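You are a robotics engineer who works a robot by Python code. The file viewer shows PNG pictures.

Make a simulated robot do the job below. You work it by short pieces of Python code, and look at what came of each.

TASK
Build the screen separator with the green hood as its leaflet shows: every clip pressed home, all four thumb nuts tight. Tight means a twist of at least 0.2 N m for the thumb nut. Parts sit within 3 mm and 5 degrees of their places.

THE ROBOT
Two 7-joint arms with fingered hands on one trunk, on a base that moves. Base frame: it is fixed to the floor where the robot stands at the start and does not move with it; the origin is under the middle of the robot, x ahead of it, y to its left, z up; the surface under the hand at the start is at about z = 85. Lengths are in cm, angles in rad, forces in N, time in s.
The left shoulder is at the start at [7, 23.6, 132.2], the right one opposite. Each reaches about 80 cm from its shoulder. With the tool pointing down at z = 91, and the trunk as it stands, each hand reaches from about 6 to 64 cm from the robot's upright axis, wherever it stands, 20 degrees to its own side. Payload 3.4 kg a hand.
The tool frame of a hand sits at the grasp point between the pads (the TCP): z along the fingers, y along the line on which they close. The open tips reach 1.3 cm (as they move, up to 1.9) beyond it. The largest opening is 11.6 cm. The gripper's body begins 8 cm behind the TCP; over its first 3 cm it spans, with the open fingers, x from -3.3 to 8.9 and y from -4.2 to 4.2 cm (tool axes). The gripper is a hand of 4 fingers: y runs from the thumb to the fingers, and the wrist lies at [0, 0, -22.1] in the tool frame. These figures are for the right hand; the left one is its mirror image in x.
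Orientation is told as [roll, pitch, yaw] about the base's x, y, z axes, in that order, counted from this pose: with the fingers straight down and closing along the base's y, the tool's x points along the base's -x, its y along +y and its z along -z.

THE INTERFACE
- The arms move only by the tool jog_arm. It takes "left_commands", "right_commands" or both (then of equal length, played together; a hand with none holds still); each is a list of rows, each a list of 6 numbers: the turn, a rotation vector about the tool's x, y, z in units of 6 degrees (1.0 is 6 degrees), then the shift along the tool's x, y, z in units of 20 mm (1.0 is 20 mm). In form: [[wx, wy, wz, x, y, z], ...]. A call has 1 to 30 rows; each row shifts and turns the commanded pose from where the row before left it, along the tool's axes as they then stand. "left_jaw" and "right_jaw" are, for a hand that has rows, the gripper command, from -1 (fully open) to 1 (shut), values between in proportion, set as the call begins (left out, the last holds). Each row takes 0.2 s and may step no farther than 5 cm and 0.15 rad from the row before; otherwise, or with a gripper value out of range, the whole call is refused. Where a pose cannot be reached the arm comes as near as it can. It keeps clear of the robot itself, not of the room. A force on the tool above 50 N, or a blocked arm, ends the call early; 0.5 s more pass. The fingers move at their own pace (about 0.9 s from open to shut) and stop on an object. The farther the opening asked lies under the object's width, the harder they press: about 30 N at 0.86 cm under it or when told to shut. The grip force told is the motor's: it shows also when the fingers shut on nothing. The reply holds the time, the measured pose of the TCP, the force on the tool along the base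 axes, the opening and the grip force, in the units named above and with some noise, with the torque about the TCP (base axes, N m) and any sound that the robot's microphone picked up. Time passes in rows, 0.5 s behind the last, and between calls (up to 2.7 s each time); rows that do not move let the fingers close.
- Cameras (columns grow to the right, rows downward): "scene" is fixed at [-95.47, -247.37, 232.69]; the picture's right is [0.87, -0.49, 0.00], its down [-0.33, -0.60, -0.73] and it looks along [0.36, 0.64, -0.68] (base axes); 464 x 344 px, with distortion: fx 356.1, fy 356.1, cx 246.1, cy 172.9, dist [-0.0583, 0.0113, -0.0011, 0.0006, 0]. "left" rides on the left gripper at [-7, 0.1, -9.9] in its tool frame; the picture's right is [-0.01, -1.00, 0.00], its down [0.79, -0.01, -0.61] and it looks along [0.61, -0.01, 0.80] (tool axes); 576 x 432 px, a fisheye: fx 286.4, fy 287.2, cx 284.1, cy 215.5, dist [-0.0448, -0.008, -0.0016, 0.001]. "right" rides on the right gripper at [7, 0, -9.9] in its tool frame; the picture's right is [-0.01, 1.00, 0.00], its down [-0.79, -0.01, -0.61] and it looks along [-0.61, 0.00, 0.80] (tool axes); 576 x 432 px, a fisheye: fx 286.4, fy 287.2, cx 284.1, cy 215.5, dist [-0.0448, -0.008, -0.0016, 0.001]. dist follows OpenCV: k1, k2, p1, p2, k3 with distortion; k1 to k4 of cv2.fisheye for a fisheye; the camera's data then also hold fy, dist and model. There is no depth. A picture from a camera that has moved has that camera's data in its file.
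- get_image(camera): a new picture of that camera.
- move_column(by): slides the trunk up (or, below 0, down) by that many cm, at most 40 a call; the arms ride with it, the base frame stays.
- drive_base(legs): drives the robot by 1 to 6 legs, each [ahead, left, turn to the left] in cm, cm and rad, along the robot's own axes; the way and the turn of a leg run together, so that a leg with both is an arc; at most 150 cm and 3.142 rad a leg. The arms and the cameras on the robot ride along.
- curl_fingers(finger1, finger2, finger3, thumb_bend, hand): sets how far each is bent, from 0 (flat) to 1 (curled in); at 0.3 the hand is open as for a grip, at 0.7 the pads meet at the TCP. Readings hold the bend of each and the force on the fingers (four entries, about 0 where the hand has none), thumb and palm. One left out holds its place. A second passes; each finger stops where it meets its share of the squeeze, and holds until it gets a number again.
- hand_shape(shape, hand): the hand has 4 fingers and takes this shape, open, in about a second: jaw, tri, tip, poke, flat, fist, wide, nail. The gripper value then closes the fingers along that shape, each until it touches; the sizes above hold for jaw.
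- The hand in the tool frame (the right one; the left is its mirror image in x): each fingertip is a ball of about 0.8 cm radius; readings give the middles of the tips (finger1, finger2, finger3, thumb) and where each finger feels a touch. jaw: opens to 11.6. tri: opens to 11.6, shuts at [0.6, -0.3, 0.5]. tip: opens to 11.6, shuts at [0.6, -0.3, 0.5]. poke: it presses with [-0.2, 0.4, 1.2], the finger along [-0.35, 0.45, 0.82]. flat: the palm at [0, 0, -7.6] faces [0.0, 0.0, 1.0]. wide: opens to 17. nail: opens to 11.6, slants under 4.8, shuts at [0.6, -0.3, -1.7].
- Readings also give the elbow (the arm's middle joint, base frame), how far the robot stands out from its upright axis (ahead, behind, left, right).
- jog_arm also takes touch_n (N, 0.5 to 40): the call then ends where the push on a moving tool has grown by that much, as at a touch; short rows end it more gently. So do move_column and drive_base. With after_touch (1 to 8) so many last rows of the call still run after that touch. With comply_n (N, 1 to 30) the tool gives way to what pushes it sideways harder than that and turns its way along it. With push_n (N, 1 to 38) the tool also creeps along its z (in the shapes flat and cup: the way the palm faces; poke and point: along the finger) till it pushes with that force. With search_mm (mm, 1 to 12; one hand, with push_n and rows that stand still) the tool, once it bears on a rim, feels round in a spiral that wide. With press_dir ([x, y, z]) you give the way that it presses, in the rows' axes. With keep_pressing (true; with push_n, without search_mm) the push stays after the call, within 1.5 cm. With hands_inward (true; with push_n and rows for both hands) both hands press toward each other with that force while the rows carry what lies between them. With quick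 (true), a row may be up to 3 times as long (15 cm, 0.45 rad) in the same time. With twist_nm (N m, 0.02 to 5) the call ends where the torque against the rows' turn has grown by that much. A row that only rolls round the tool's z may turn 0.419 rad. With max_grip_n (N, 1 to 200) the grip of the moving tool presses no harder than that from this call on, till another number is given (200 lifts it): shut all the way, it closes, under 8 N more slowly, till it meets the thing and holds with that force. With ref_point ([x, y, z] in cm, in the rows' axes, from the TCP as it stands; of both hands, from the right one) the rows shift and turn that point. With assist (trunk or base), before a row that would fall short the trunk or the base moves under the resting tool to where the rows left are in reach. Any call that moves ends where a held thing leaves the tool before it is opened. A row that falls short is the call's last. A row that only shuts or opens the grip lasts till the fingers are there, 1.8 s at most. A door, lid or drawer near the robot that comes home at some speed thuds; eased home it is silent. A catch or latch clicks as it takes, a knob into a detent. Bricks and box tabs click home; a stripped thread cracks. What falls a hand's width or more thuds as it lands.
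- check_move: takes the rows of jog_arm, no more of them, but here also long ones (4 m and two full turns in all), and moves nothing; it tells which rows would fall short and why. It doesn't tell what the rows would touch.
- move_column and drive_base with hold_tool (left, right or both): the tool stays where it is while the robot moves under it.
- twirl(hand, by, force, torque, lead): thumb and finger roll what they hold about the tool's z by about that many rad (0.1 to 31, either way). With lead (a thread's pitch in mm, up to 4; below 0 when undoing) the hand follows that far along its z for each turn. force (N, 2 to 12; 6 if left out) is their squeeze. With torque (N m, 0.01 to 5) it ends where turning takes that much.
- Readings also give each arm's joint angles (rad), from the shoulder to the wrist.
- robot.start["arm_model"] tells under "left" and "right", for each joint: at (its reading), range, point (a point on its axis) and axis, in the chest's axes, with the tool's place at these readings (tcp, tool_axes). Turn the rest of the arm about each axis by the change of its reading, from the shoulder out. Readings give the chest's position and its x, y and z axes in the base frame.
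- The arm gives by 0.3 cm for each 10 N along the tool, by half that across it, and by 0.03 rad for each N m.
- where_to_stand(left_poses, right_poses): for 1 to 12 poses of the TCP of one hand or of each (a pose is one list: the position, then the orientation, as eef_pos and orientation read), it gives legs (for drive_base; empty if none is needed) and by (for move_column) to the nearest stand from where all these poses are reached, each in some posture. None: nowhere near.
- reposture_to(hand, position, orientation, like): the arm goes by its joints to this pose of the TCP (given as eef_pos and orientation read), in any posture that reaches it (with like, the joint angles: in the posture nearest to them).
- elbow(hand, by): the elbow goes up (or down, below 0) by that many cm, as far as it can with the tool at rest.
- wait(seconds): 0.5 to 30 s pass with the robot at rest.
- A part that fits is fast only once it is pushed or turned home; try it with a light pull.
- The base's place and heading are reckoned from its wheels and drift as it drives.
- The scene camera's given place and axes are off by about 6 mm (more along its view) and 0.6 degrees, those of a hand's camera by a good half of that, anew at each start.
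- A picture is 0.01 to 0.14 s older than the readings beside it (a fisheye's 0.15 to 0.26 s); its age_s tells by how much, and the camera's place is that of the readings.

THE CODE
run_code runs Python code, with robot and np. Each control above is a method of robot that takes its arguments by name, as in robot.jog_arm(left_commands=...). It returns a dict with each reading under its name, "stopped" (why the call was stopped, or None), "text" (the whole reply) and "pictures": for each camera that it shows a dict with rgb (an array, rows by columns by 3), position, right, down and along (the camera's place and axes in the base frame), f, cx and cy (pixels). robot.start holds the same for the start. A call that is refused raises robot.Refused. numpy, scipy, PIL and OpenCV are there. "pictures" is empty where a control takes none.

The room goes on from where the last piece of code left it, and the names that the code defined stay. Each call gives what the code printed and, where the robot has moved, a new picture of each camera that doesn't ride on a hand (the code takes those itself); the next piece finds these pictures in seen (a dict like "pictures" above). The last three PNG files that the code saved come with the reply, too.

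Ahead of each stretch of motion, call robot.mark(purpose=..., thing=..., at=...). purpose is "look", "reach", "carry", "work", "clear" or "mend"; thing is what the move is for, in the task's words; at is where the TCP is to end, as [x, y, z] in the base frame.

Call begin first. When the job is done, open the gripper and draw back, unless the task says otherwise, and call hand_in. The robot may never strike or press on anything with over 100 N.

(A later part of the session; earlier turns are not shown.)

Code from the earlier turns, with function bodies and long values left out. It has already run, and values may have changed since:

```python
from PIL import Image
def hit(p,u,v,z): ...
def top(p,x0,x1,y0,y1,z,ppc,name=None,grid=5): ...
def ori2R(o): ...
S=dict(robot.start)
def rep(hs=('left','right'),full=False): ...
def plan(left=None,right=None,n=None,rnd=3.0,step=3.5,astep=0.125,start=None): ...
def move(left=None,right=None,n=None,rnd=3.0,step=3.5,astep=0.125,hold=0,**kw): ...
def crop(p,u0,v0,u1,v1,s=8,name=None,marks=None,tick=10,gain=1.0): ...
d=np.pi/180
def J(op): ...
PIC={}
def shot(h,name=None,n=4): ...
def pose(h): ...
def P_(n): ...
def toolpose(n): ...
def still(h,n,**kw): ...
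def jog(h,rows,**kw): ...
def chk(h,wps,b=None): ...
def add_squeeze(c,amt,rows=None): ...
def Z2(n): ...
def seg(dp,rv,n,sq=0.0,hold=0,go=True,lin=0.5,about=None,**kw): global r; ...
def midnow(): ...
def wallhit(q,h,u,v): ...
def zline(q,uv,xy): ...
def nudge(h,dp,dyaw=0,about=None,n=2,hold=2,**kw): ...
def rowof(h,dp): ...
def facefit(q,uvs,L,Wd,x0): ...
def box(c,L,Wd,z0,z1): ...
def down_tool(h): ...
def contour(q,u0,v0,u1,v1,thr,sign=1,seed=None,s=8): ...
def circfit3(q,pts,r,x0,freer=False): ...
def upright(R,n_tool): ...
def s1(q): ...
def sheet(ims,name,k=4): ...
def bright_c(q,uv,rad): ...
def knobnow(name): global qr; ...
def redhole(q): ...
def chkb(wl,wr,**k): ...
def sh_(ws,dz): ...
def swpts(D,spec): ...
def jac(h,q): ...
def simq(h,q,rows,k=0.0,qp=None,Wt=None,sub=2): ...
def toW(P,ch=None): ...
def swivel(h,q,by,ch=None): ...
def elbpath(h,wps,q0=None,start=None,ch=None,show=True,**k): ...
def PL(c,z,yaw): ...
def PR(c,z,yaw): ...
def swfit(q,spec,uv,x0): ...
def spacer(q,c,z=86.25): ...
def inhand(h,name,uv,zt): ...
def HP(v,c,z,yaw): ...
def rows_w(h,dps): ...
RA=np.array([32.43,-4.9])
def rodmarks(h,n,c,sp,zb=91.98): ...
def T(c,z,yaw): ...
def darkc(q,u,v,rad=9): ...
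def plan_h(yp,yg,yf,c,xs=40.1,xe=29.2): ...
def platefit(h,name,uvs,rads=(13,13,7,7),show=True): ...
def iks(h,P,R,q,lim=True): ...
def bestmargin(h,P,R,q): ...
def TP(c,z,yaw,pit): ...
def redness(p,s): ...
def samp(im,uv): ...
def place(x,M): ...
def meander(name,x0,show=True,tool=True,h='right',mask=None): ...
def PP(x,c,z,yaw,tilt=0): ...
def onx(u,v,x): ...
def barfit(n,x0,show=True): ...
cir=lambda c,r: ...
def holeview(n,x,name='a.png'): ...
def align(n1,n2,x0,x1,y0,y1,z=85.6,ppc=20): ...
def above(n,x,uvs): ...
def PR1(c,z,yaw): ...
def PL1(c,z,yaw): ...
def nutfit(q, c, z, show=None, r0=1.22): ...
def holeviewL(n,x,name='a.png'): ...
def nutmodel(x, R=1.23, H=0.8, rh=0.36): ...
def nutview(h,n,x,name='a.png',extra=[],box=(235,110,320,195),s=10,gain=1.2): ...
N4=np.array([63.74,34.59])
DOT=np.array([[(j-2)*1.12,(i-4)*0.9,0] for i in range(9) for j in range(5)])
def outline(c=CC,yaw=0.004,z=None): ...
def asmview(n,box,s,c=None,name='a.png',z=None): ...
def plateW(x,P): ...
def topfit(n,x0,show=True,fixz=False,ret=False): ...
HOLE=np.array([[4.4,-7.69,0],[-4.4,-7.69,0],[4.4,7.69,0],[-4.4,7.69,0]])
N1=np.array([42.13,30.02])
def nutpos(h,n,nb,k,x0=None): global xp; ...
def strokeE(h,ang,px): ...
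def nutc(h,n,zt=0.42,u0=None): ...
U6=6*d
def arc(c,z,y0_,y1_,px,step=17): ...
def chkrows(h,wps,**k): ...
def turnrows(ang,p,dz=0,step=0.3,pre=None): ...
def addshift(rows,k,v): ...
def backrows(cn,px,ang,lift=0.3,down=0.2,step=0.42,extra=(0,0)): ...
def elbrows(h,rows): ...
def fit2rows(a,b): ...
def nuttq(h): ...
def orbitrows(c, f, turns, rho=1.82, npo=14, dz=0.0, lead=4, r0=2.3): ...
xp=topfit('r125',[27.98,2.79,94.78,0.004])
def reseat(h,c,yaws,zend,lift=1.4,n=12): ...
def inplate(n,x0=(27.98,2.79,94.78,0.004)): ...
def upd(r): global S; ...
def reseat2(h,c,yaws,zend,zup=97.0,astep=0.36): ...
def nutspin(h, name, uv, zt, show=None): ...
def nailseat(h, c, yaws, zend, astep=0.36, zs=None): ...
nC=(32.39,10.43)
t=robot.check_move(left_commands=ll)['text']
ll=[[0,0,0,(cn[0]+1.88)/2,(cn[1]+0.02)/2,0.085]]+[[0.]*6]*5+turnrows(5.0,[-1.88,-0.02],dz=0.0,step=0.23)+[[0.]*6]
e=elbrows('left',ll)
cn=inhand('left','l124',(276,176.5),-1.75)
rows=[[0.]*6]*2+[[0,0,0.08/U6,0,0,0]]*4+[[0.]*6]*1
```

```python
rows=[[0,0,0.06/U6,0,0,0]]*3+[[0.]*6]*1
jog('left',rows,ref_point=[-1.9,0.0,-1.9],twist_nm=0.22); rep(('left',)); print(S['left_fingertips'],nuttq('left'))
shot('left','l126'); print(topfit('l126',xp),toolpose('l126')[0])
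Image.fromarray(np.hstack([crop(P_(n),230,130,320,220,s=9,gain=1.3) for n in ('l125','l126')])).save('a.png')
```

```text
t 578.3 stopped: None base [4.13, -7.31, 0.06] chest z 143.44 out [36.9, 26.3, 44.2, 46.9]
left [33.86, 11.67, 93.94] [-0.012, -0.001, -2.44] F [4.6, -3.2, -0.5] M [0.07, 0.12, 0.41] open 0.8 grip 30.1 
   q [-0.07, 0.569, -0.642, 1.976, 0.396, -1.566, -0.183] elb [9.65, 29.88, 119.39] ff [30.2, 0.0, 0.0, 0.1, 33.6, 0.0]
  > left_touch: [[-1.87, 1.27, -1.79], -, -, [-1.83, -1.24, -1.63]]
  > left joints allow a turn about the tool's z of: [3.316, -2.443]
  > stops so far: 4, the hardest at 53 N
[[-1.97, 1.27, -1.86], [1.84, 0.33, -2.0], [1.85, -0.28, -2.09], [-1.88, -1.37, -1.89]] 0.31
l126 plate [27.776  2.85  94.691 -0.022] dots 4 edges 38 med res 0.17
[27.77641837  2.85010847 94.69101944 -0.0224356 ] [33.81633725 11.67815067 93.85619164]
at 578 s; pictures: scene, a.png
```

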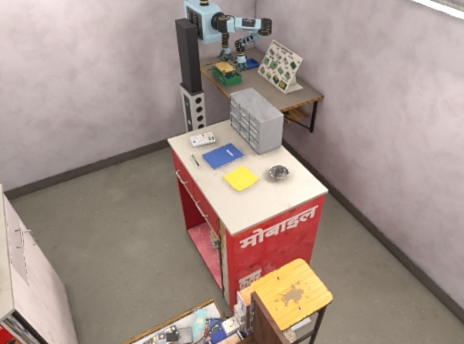

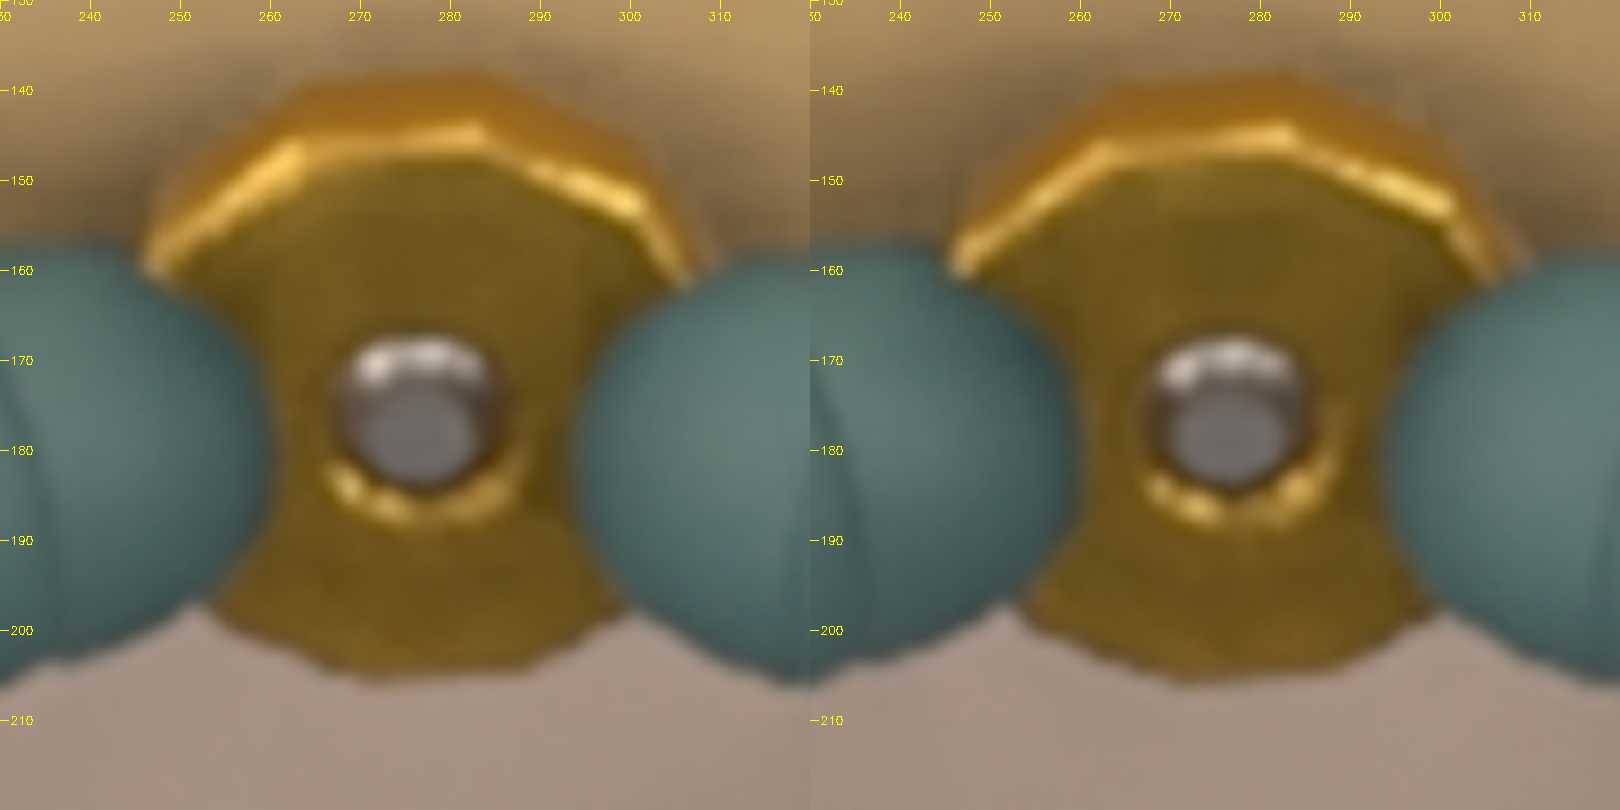

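```python
shot('right','r144')
for n in ('r143','r144'): print(topfit(n,xp,fixz=True),toolpose(n)[0])
A=top(P_('r143'),18,40,-16,4,93.0,s=40) if False else None
Image.fromarray(np.hstack([crop(P_(n),350,0,576,230,s=4) for n in ('r143','r144')])).save('a.png')
```

```text
r143 plate [27.873  2.524 94.807  0.012] dots 1 edges 56 med res 0.11
[27.87346188  2.52372513 94.80732402  0.01187655] [ 29.80217568 -22.10306674 101.27400102]
r144 plate [27.948  2.472 94.807  0.009] dots 5 edges 55 med res 0.19
[27.94806666  2.47215897 94.80732402  0.00889996] [ 29.95532078 -22.04910122 101.15778104]
at 578 s; pictures: a.png
```

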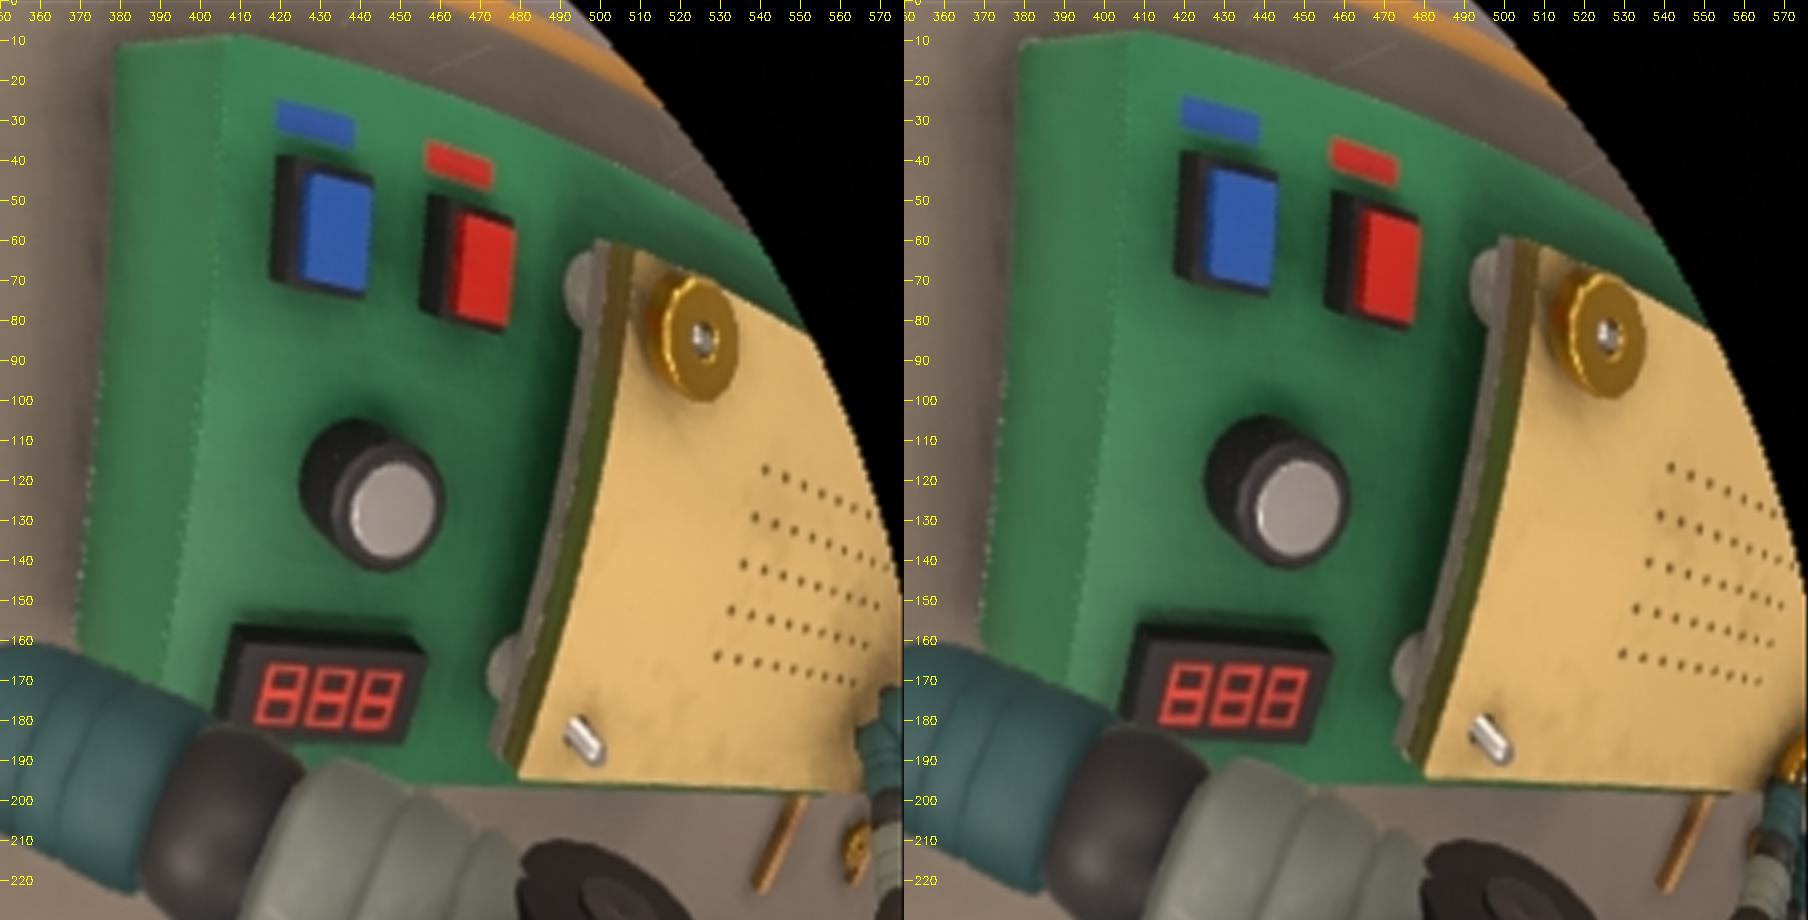

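```python
def NL(c,z,yaw): return PL1(c,z-0.47,yaw)
def NR(c,z,yaw): return PR1(c,z-0.47,yaw)
print(N1,N4)
p,R=pose('left')
w=[(p+[0,0,4.5],R),NL((39,24),97,-100),NL(N1,91,-90),NL(N1,86.8,-90)]
q1,E=elbpath('left',w); print(chk('left',w+[NL(N1,84.2,-90)]))
q2,E=elbpath('left',[NL(N1,92,-90),NL((38,20),99,-90),NL(RA,99,-90),NL(RA,94.5,-90)],q0=q1,start=NL(N1,86.8,-90))
print(chk('left',w+[NL(N1,92,-90),NL((38,20),99,-90),NL(RA,99,-90),NL(RA,94.5,-90)]))
def eo(P): 
    return list(map(float,P[0]))+[0.0,0.0,float(np.arctan2(-P[1][1,0],-P[1][0,0]))]
for yw in (0,-30,-60,-90,-120):
    print(yw,robot.where_to_stand(left_poses=[eo(NL(N4,84.2,yw)),eo(NL(N4,88,yw))])['text'])
```

```text
[42.13 30.02] [63.74 34.59]
  elbow max y 32.3 end [ 13.4  30.  119.8] q [ 0.07  0.53 -0.21  1.3   0.55 -1.3  -0.02] margin 0.32 j6
OK
  elbow max y 31.5 end [  9.9  17.9 116. ] q [-0.06  0.12 -0.8   1.83  0.04 -1.69  0.75] margin 0.17 j6
OK
0 legs: [[15.0, 0.0, 0.0]]
by: -20.0
-30 legs: [[15.0, 0.0, 0.0]]
by: -20.0
-60 legs: [[15.0, 0.0, 0.0]]
by: -20.0
-90 legs: [[15.0, 0.0, 0.0]]
by: -20.0
-120 legs: [[15.0, 7.5, 0.0]]
by: -20.0
at 578 s; pictures: scene
```

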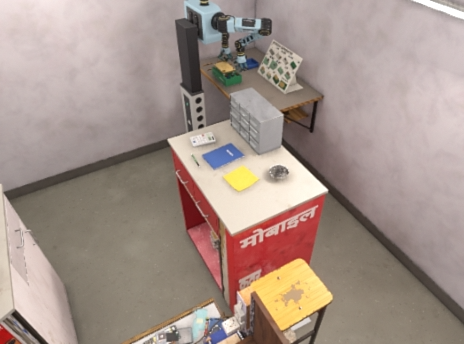

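```python
robot.mark(purpose="reach",thing="third thumb nut",at=[42.1,31.9,86.8])
jog('left',[[0.]*6]*2,left_jaw=J(3.7))
p,R=pose('left'); w=[(p+[0,0,4.5],R),NL((39,24),97,-100),NL(N1,91,-90),NL(N1,86.8,-90)]
move(left=w,rnd=2.5,step=2.5,hold=3); rep(('left',)); print(S['left_fingertips'])
shot('left','l127'); Image.fromarray(PIC['l127'][2]['rgb']).resize((1152,864),Image.LANCZOS).save('a.png')
```

```text
t 583.8 stopped: None base [4.13, -7.31, 0.06] chest z 143.33 out [48.2, 26.3, 43.7, 46.8]
left [42.39, 31.89, 86.81] [0.008, -0.011, -1.577] F [-0.2, -1.1, -0.1] M [0.03, -0.02, -0.01] open 3.64 grip 0.0 
   q [0.075, 0.529, -0.22, 1.292, 0.565, -1.283, -0.023] elb [13.15, 30.01, 119.83] ff [0.2, 0.0, 0.0, 0.0, 0.0, 0.0]
  > left joints allow a turn about the tool's z of: [3.316, -3.665]
  > stops so far: 4, the hardest at 53 N
[[-1.94, 2.66, -1.56], [1.85, 2.49, -1.69], [1.93, -2.47, -1.63], [-1.94, -2.51, -1.67]]
at 584 s; pictures: scene, a.png
```

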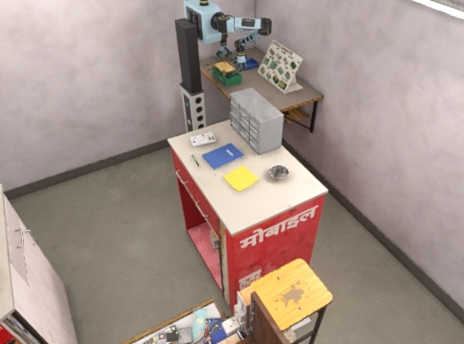

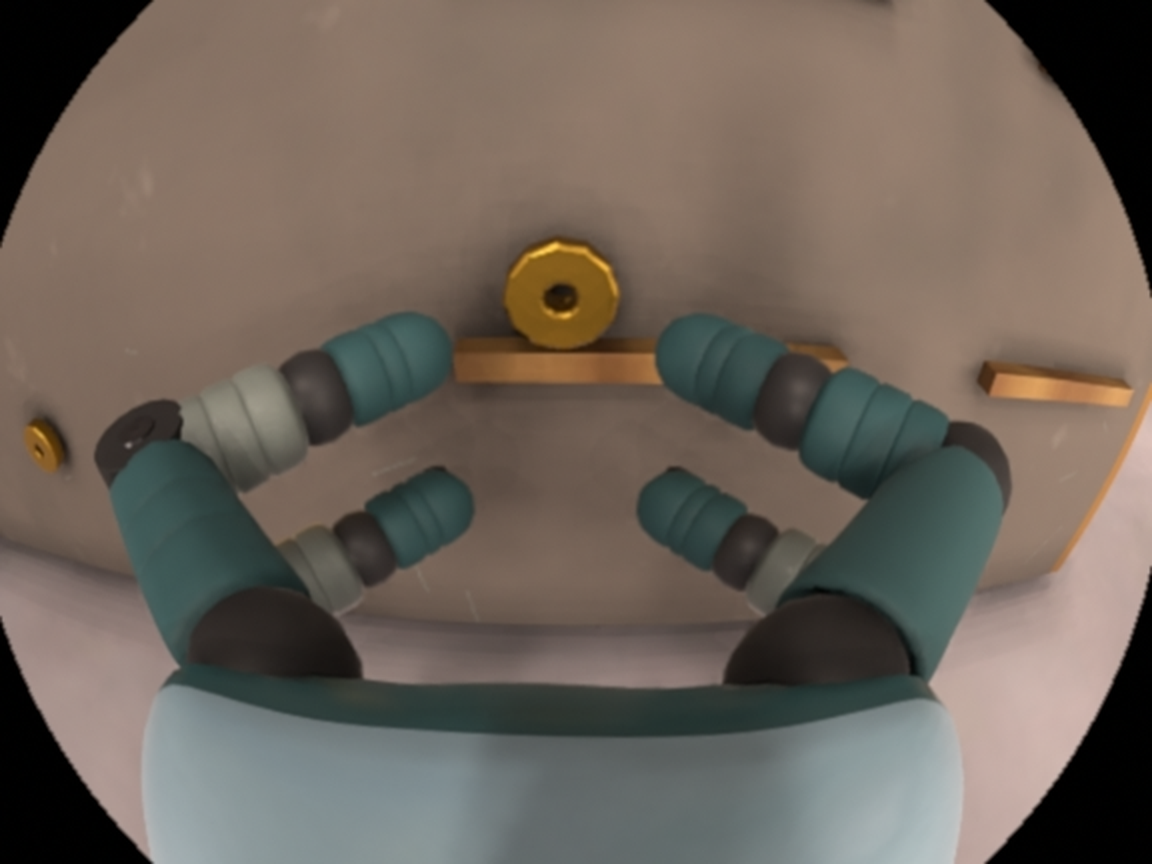

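```python
cn=inhand('left','l127',(281,148.3),0.96); print(cn, toolpose('l127')[0]+toolpose('l127')[1]@cn)
p,R=pose('left'); c=(p+R@cn)[:2]
robot.mark(purpose="reach",thing="third thumb nut",at=[float(c[0]),float(c[1])+1.9,84.3])
g=NL(c,84.45,-90); g=(g[0]+np.array([-0.02,0,0]),g[1])
rows=plan(left=[NL(c,85.8,-90),g],rnd=0.3,step=0.8)['left_commands']
jog('left',rows,touch_n=6); rep(('left',))
still('left',3,push_n=3); rep(('left',)); print(S['left_mean force'])
shot('left','l128'); Image.fromarray(crop(P_('l128'),170,110,400,280,s=5,gain=1.2)).save('a.png'); print(toolpose('l128')[0])
```

```text
[-1.79102365 -0.12108744  0.96      ] [42.21148105 29.9696038  85.80565858]
t 585.4 stopped: None base [4.13, -7.31, 0.06] chest z 143.33 out [48.1, 26.3, 43.0, 46.8]
left [42.29, 31.95, 84.39] [0.003, 0.0, -1.575] F [0.0, 0.1, -0.4] M [0.0, -0.01, 0.0] open 3.64 grip 0.0 
   q [0.108, 0.496, -0.246, 1.18, 0.539, -1.215, -0.044] elb [14.4, 29.35, 119.36] ff [0.1, 0.1, 0.1, 0.0, 0.0, 0.0]
  > left joints allow a turn about the tool's z of: [3.316, -3.665]
  > stops so far: 4, the hardest at 53 N
t 586.2 stopped: None base [4.13, -7.31, 0.06] chest z 143.34 out [48.0, 26.3, 43.0, 46.8]
left [42.08, 31.92, 84.29] [0.003, 0.0, -1.573] F [-0.5, 1.9, 2.1] M [0.0, 0.0, 0.01] open 3.59 grip 0.0 
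   q [0.112, 0.492, -0.248, 1.169, 0.538, -1.21, -0.045] elb [14.53, 29.21, 119.47] ff [0.4, 0.0, 1.9, 0.0, 0.4, 0.1]
  > left_touch: [[-1.9, 2.5, -0.6], -, [1.8, -2.43, -0.67], [-2.36, -2.36, -0.64]]
  > left joints allow a turn about the tool's z of: [3.142, -3.665]
  > stops so far: 4, the hardest at 53 N
[-0.01, -0.19, 0.47]
[42.13878163 31.81251255 84.24222672]
at 586 s; pictures: scene, a.png
```

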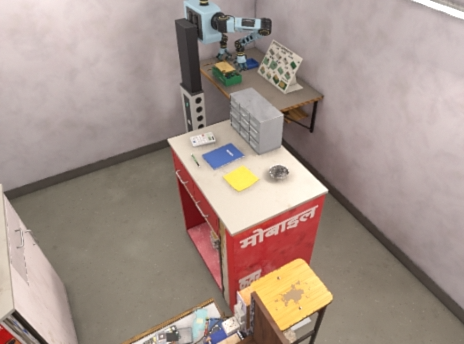

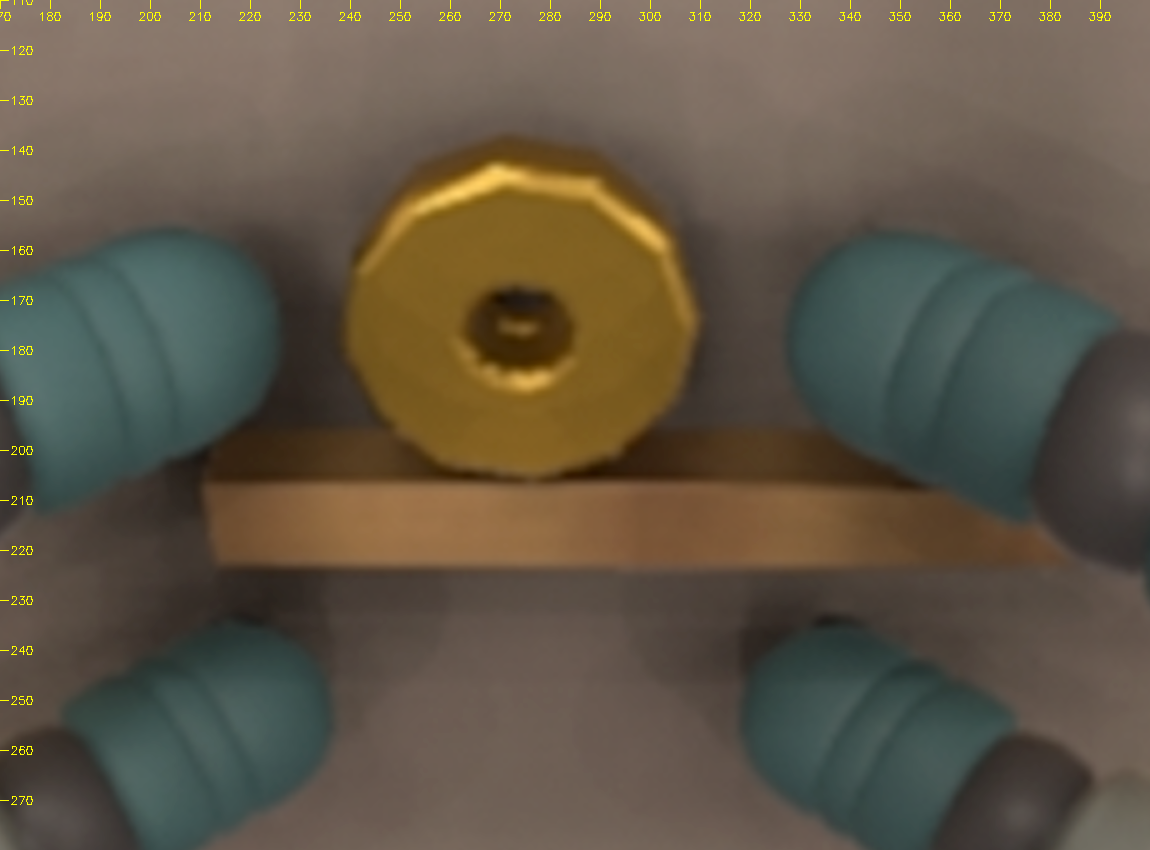

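```python
robot.mark(purpose="carry",thing="third thumb nut",at=[32.4,-3.0,95.7])
still('left',4,left_jaw=1,max_grip_n=6,push_n=3); rep(('left',)); print(S['left_fingertips'])
if abs(S['left_fingertips'][0][1])>1.1:
    p,R=pose('left')
    jog('left',[[0,0,0,0,0,-0.3],[0,0,0,0,0,-0.4],[0,0,0,0,0,-0.4]]); rep(('left',)); print(S['left_fingertips'])
    shot('left','l129'); Image.fromarray(crop(P_('l129'),170,110,400,280,s=5,gain=1.2)).save('a.png')
```

```text
t 587.6 stopped: None base [4.13, -7.31, 0.06] chest z 143.34 out [47.6, 26.3, 42.9, 46.9]
left [42.22, 31.8, 84.14] [0.005, -0.001, -1.575] F [-0.8, -0.7, 2.7] M [-0.03, 0.04, 0.04] open 1.5 grip 2.0 
   q [0.115, 0.49, -0.25, 1.162, 0.539, -1.204, -0.049] elb [14.49, 29.23, 119.32] ff [1.5, 0.1, 0.0, 0.0, 1.9, 0.1]
  > left_touch: [[-1.85, 1.74, -1.04], -, -, [-2.14, -1.6, -1.06]]
  > left joints allow a turn about the tool's z of: [3.142, -3.665]
  > stops so far: 4, the hardest at 53 N
[[-1.91, 1.98, -1.67], [1.87, 0.8, -1.75], [1.9, -0.85, -1.69], [-1.96, -1.92, -1.79]]
t 589.0 stopped: None base [4.13, -7.31, 0.06] chest z 143.33 out [47.5, 26.3, 43.5, 46.8]
left [42.21, 31.93, 86.24] [0.001, 0.005, -1.575] F [-1.0, 0.7, -1.2] M [-0.03, 0.02, -0.01] open 1.34 grip 6.5 
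   q [0.082, 0.52, -0.234, 1.272, 0.546, -1.278, -0.014] elb [13.68, 29.83, 119.43] ff [3.9, 0.1, 0.0, 0.0, 3.8, 0.0]
  > left_touch: [[-1.7, 1.29, -1.78], -, -, [-2.0, -1.26, -1.85]]
  > left joints allow a turn about the tool's z of: [3.316, -3.665]
  > stops so far: 4, the hardest at 53 N
[[-1.92, 1.77, -1.84], [1.91, 0.65, -1.83], [1.88, -0.56, -1.89], [-1.89, -1.75, -1.81]]
at 589 s; pictures: scene, a.png
```

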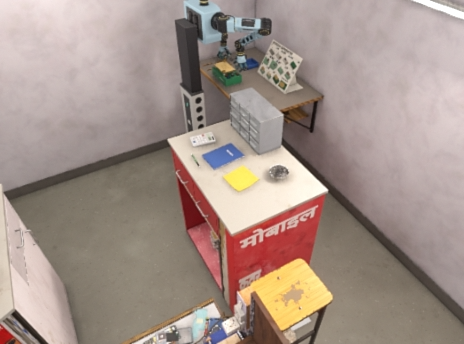

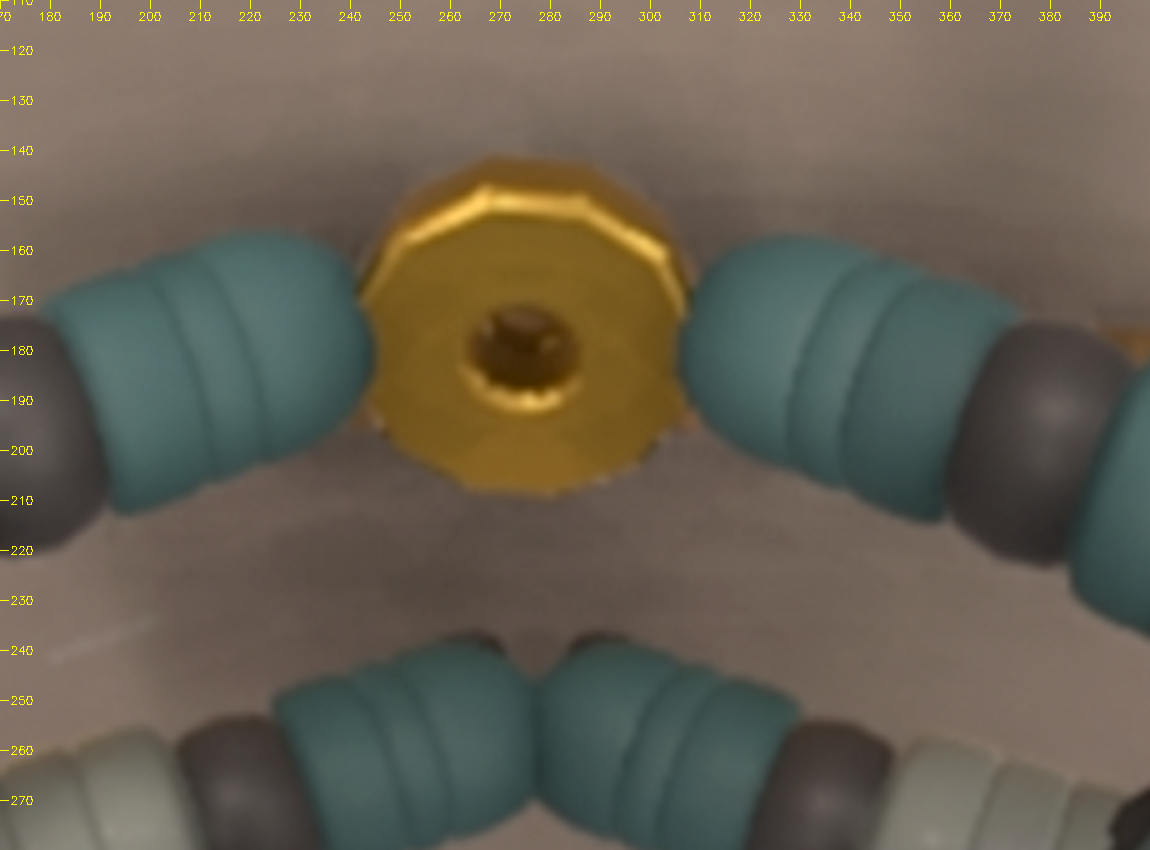

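```python
cn=inhand('left','l129',(274.5,180.3),-1.72); print(cn)
nbN=np.array([cn[0],cn[1],-0.92])
def overrod(c,zb,yaw,nb):
    R=ori2R([0,0,yaw*d]); return (np.array([c[0],c[1],zb])-R@nb,R)
nA=np.array([32.42,-4.9])
w=[NL(N1,93,-90),NL((38.5,17),99,-90),overrod(nA+[0,1.0],99.0,-90,nbN),overrod(nA,96.5,-90,nbN)]
elbpath('left',w)
move(left=w,rnd=2.5,step=3.2,hold=2); rep(('left',)); print(S['left_fingertips'])
shot('left','l130'); Image.fromarray(crop(P_('l130'),170,90,400,280,s=5,gain=1.2)).save('a.png')
xA=topfit('l130',xp); print(toolpose('l130')[0])
shot('right','r145'); Image.fromarray(crop(P_('r145'),440,140,560,240,s=9,gain=1.2)).save('b.png')
```

```text
[-1.7877331   0.06599789 -1.72      ]
  elbow max y 31.7 end [ 10.   17.7 115.9] q [-0.05  0.12 -0.81  1.85  0.04 -1.73  0.76] margin 0.20 j6
t 592.7 stopped: None base [4.13, -7.31, 0.06] chest z 143.24 out [36.7, 26.3, 31.3, 46.9]
left [32.27, -3.21, 95.57] [-0.001, 0.003, -1.569] F [0.3, 0.2, 0.0] M [0.02, -0.01, 0.02] open 1.31 grip 5.9 
   q [-0.058, 0.113, -0.806, 1.85, 0.035, -1.73, 0.763] elb [9.87, 17.7, 116.17] ff [4.6, 0.0, 0.0, 0.1, 4.5, 0.1]
  > left_touch: [[-1.7, 1.23, -1.8], -, -, [-1.96, -1.2, -1.83]]
  > left joints allow a turn about the tool's z of: [5.061, -1.047]
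  > stops so far: 4, the hardest at 53 N
[[-1.92, 1.77, -1.84], [1.91, 0.65, -1.83], [1.88, -0.56, -1.89], [-1.92, -1.66, -1.79]]
l130 plate [27.883  3.484 94.334  0.007] dots 15 edges 17 med res 0.14
[32.27202104 -3.22839256 95.53864586]
at 593 s; pictures: scene, a.png, b.png
```

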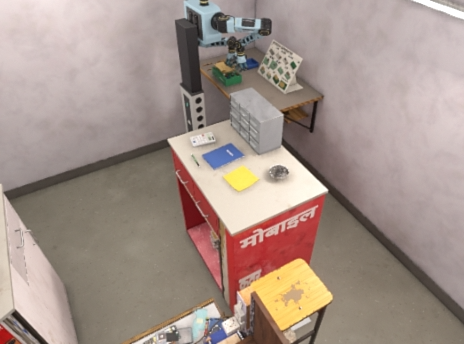

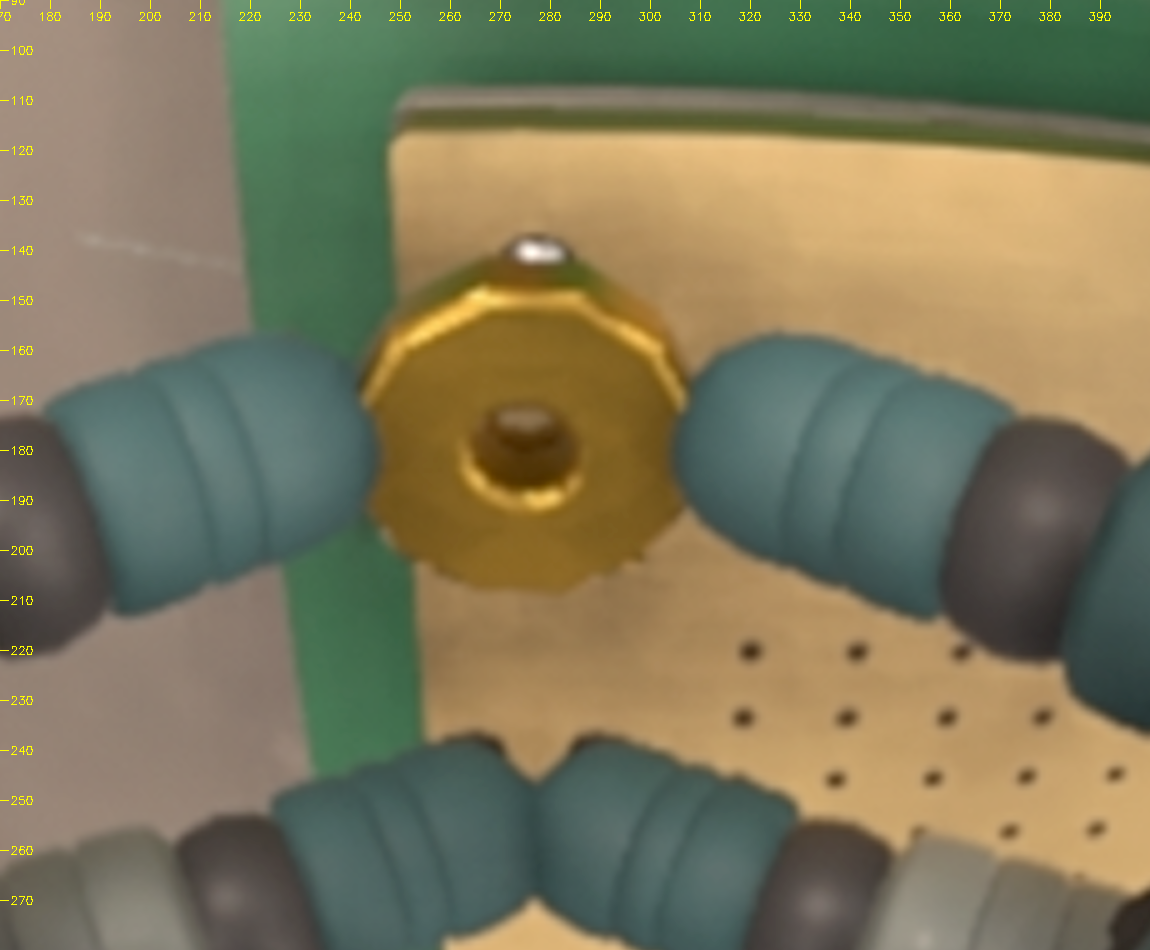

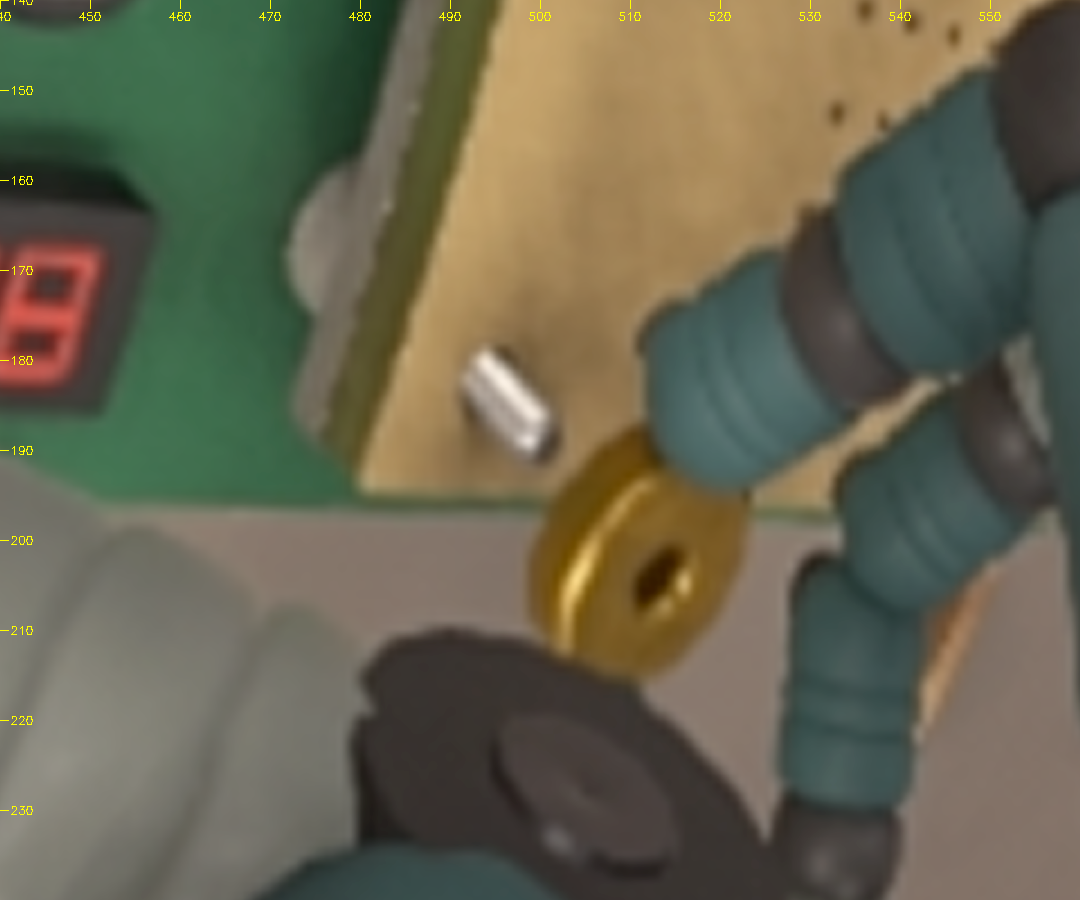

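```python
tp,tR=toolpose('l130')
for z in (94.65,94.75,94.85):
    x=topfit('l130',[27.95,2.85,z,0.007],fixz=True); hl=plateW(x,HOLE)[0]; print('  hole',hl.round(2),'nutb-hole',(tp+tR@nbN-hl).round(2))
x=topfit('l130',[27.95,2.85,94.75,0.007])
q=P_('l130'); print('rod foot far edge',hit(q,277.7,137.2,94.75), 'plate corner',hit(q,248.2,116.5,94.75))
q=P_('r145'); x=topfit('r145',[27.95,2.5,94.8,0.009],fixz=True)
rt=hit(q,499.5,189,95.8); print('rod top (right cam)',rt, 'hole',plateW(x,HOLE)[0])
for z in (97.15,97.25,97.35): print(z,hit(q,513.7,204.3,z)-rt)
Image.fromarray(crop(P_('l130'),200,90,440,290,s=5,marks=[plateW(topfit('l130',[27.95,2.85,94.75,0.007],fixz=True,show=False),P[None]) for P in DOT])).save('a.png')
```

```text
l130 plate [27.94   3.185 94.65   0.02 ] dots 15 edges 19 med res 0.75
  hole [32.49 -4.42 94.65] nutb-hole [-0.14 -0.6   1.8 ]
l130 plate [27.958  3.092 94.75   0.021] dots 15 edges 18 med res 1.1
  hole [32.52 -4.5  94.75] nutb-hole [-0.17 -0.52  1.7 ]
l130 plate [27.984  3.004 94.85   0.027] dots 15 edges 18 med res 1.17
  hole [32.59 -4.57 94.85] nutb-hole [-0.24 -0.45  1.6 ]
l130 plate [27.884  3.484 94.334  0.007] dots 15 edges 17 med res 0.14
rod foot far edge [32.29234743 -5.5968361  94.75      ] plate corner [33.46482473 -6.50695288 94.75      ]
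r145 plate [28.019  2.584 94.8    0.003] dots 1 edges 37 med res 0.06
rod top (right cam) [32.37742196 -5.13349291 95.8       ] hole [32.43843007 -5.09524994 94.8       ]
97.15 [0.4785255  1.02265014 1.35      ]
97.25 [0.40765946 0.89215113 1.45      ]
97.35 [0.33679341 0.76165212 1.55      ]
at 593 s; pictures: a.png
```

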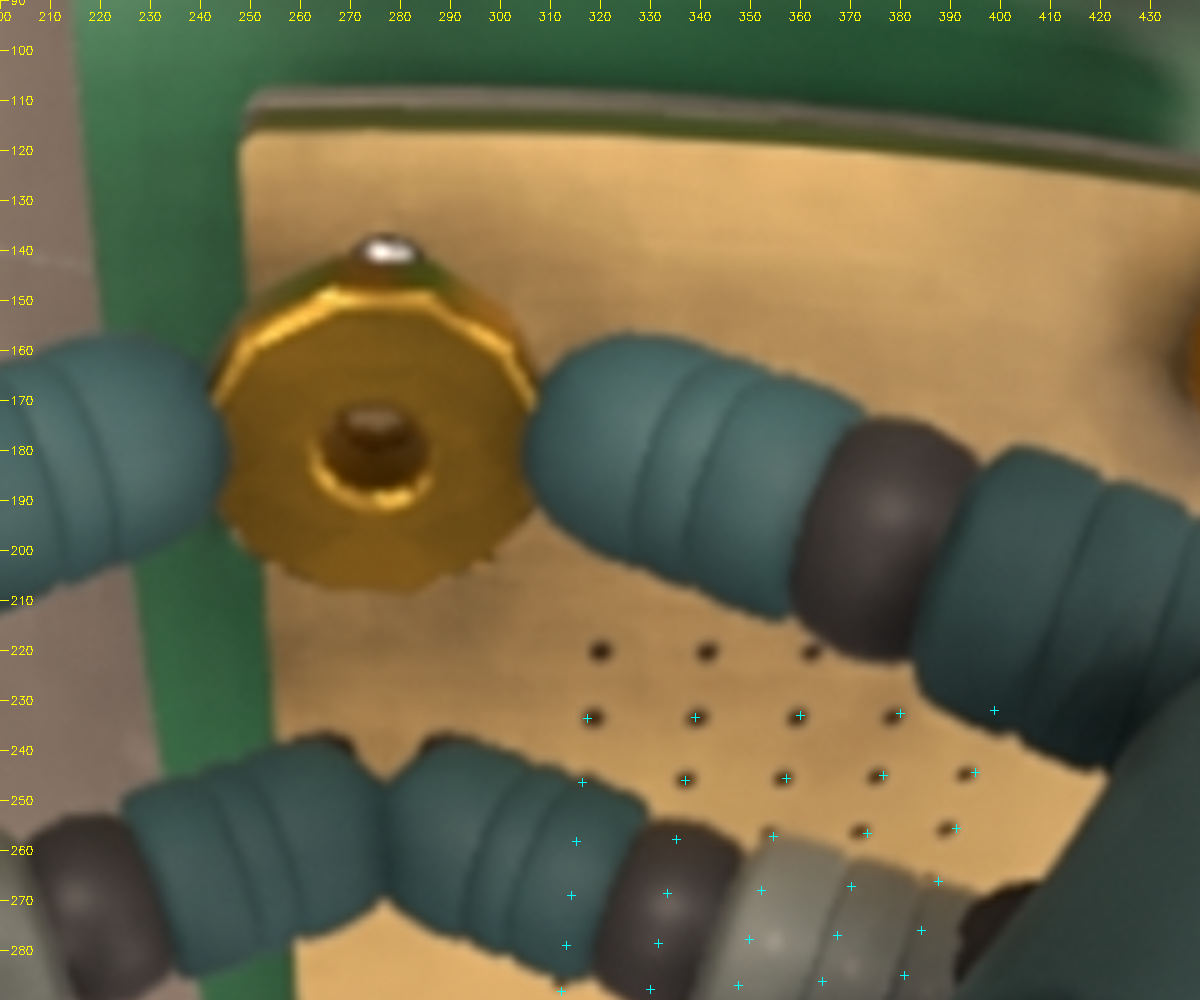

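```python
upd(robot.wait(seconds=0.5)); shot('left','l131'); tp,tR=toolpose('l131'); print(tp,S['left_fingertips'])
for y0 in (2.4,2.8):
    x=topfit('l131',[27.95,y0,94.75,0.007]); hl=plateW(x,HOLE)[0]; print('  hole',hl.round(2),'nutb-hole',(tp+tR@nbN-hl).round(2))
shot('right','r146')
Image.fromarray(crop(P_('l131'),200,90,440,290,s=5,marks=[plateW(x,P[None]) for P in DOT])).save('a.png')
Image.fromarray(crop(P_('r146'),440,140,560,240,s=9,gain=1.2)).save('b.png')
```

```text
[32.26960304 -3.21716756 95.52240814] [[-1.92, 1.77, -1.84], [1.91, 0.65, -1.83], [1.88, -0.56, -1.89], [-1.92, -1.66, -1.79]]
l131 plate [28.021  2.64  94.713  0.006] dots 17 edges 40 med res 0.23
  hole [32.47 -5.02 94.71] nutb-hole [-0.13  0.02  1.73]
l131 plate [28.021  2.64  94.713  0.006] dots 17 edges 40 med res 0.22
  hole [32.47 -5.02 94.71] nutb-hole [-0.13  0.02  1.73]
at 593 s; pictures: scene, a.png, b.png
```

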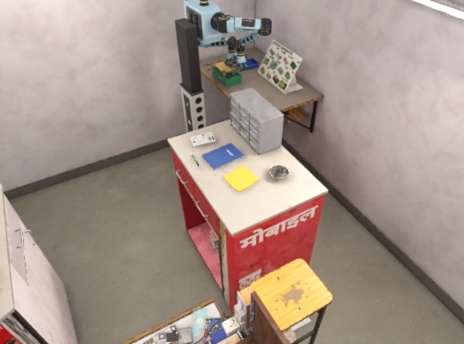

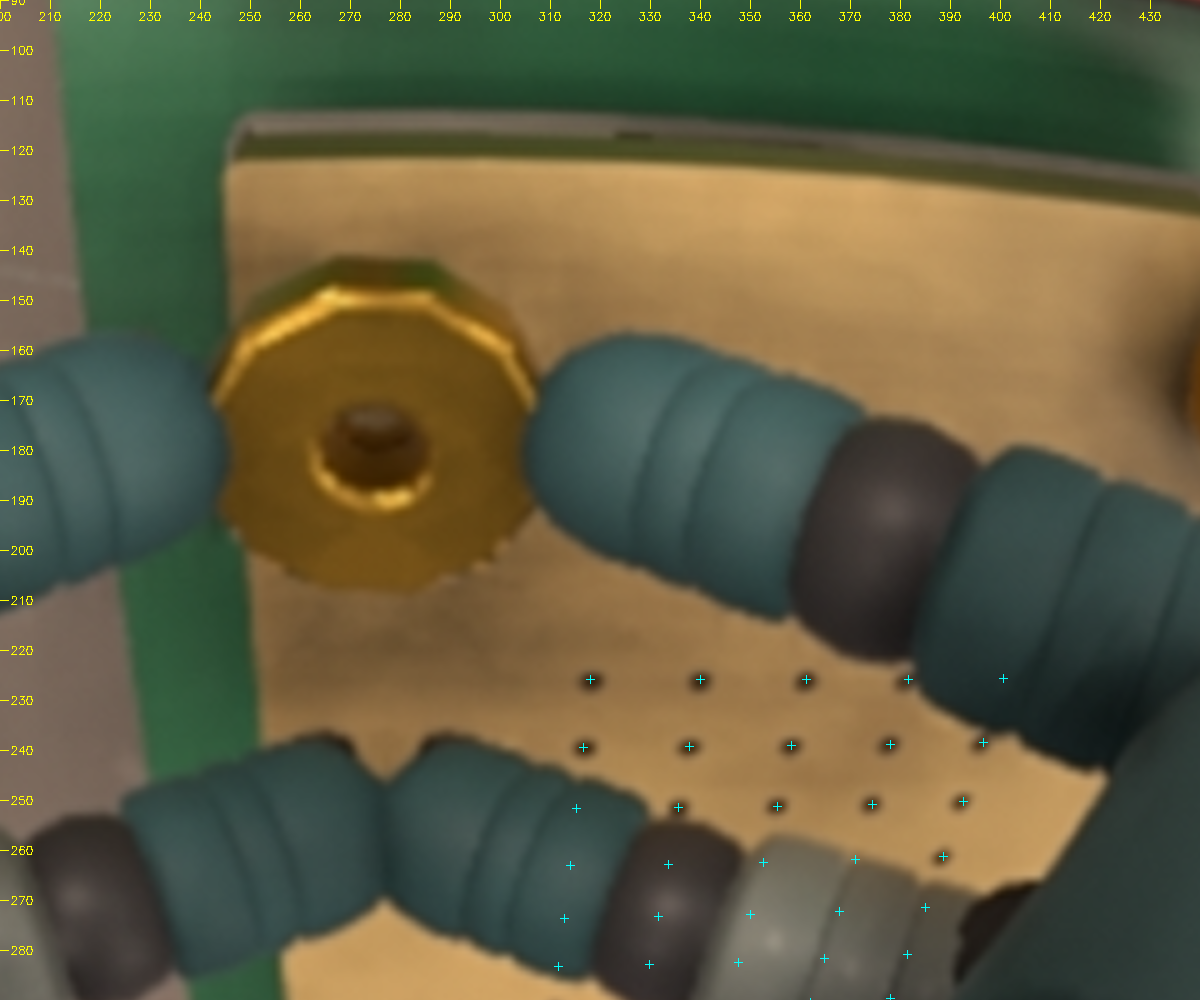

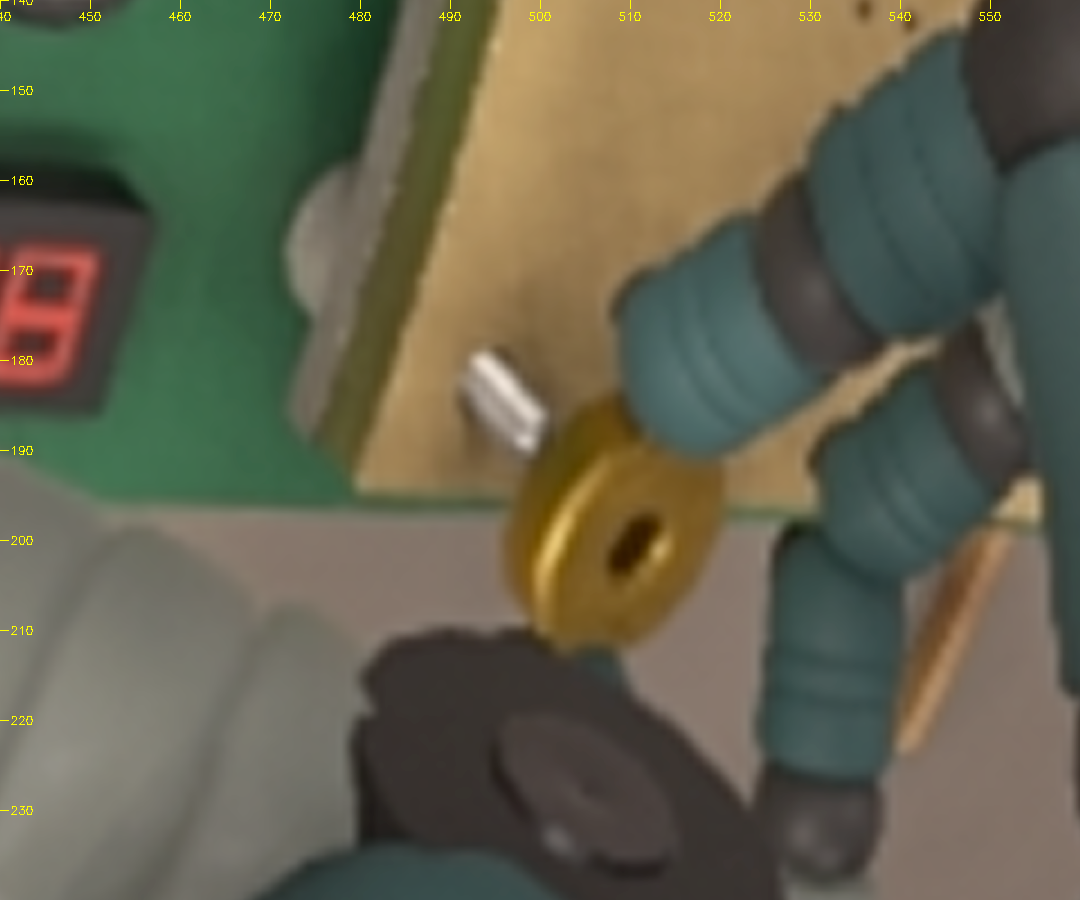

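```python
q=P_('r146'); rt=hit(q,499.5,189,95.8)
for z in (97.25,97.35,97.45): print(z,(hit(q,511,200.5,z)-rt).round(2))
rows=rows_w('left',[[0.13,-0.04,-0.2],[0,0,-0.3]]+[[0,0,-0.15]]*6)+[[0.]*6]*2
jog('left',rows,touch_n=2.5); rep(('left',)); print(S['left_fingertips'])
shot('left','l132'); tp,tR=toolpose('l132'); x=topfit('l132',x); hl=plateW(x,HOLE)[0]; print('  hole',hl.round(2),'nutb-hole',(tp+tR@nbN-hl).round(2))
shot('right','r147')
Image.fromarray(crop(P_('l132'),200,110,360,240,s=7,gain=1.3)).save('a.png')
Image.fromarray(crop(P_('r147'),460,150,540,220,s=12,gain=1.2)).save('b.png')
```

```text
97.25 [0.06 0.32 1.45]
97.35 [-0.01  0.19  1.55]
97.45 [-0.07  0.07  1.65]
t 595.2 stopped: stopped in row 7 (left hand): the force on the tool changed by as much as was asked; the commanded pose now lies on the row's line, as far along as the tool got base [4.13, -7.31, 0.06] chest z 143.24 out [36.7, 26.3, 31.1, 46.9]
left [32.56, -3.26, 94.92] [-0.001, 0.001, -1.569] F [0.0, 0.4, 1.6] M [-0.03, 0.01, -0.02] open 1.0 grip 6.4 
   q [-0.052, 0.11, -0.803, 1.82, 0.038, -1.703, 0.759] elb [10.16, 17.54, 115.92] ff [4.3, 0.0, 0.1, 0.1, 4.2, 0.1]
  > left_touch: [[-1.85, 1.22, -1.85], -, -, [-1.91, -1.15, -1.78]]
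  > left joints allow a turn about the tool's z of: [4.887, -1.047]
  > stops so far: 4, the hardest at 53 N
  > stopped in row 7 (left hand): the force on the tool changed by as much as was asked; the commanded pose now lies on the row's line, as far along as the tool got
[[-1.92, 1.66, -1.79], [1.91, 0.5, -1.89], [1.82, -0.48, -1.94], [-1.85, -1.6, -1.86]]
l132 plate [28.078  2.715 94.798  0.007] dots 17 edges 39 med res 0.19
  hole [32.53 -4.94 94.8 ] nutb-hole [ 0.13 -0.09  0.99]
at 595 s; pictures: scene, a.png, b.png
```

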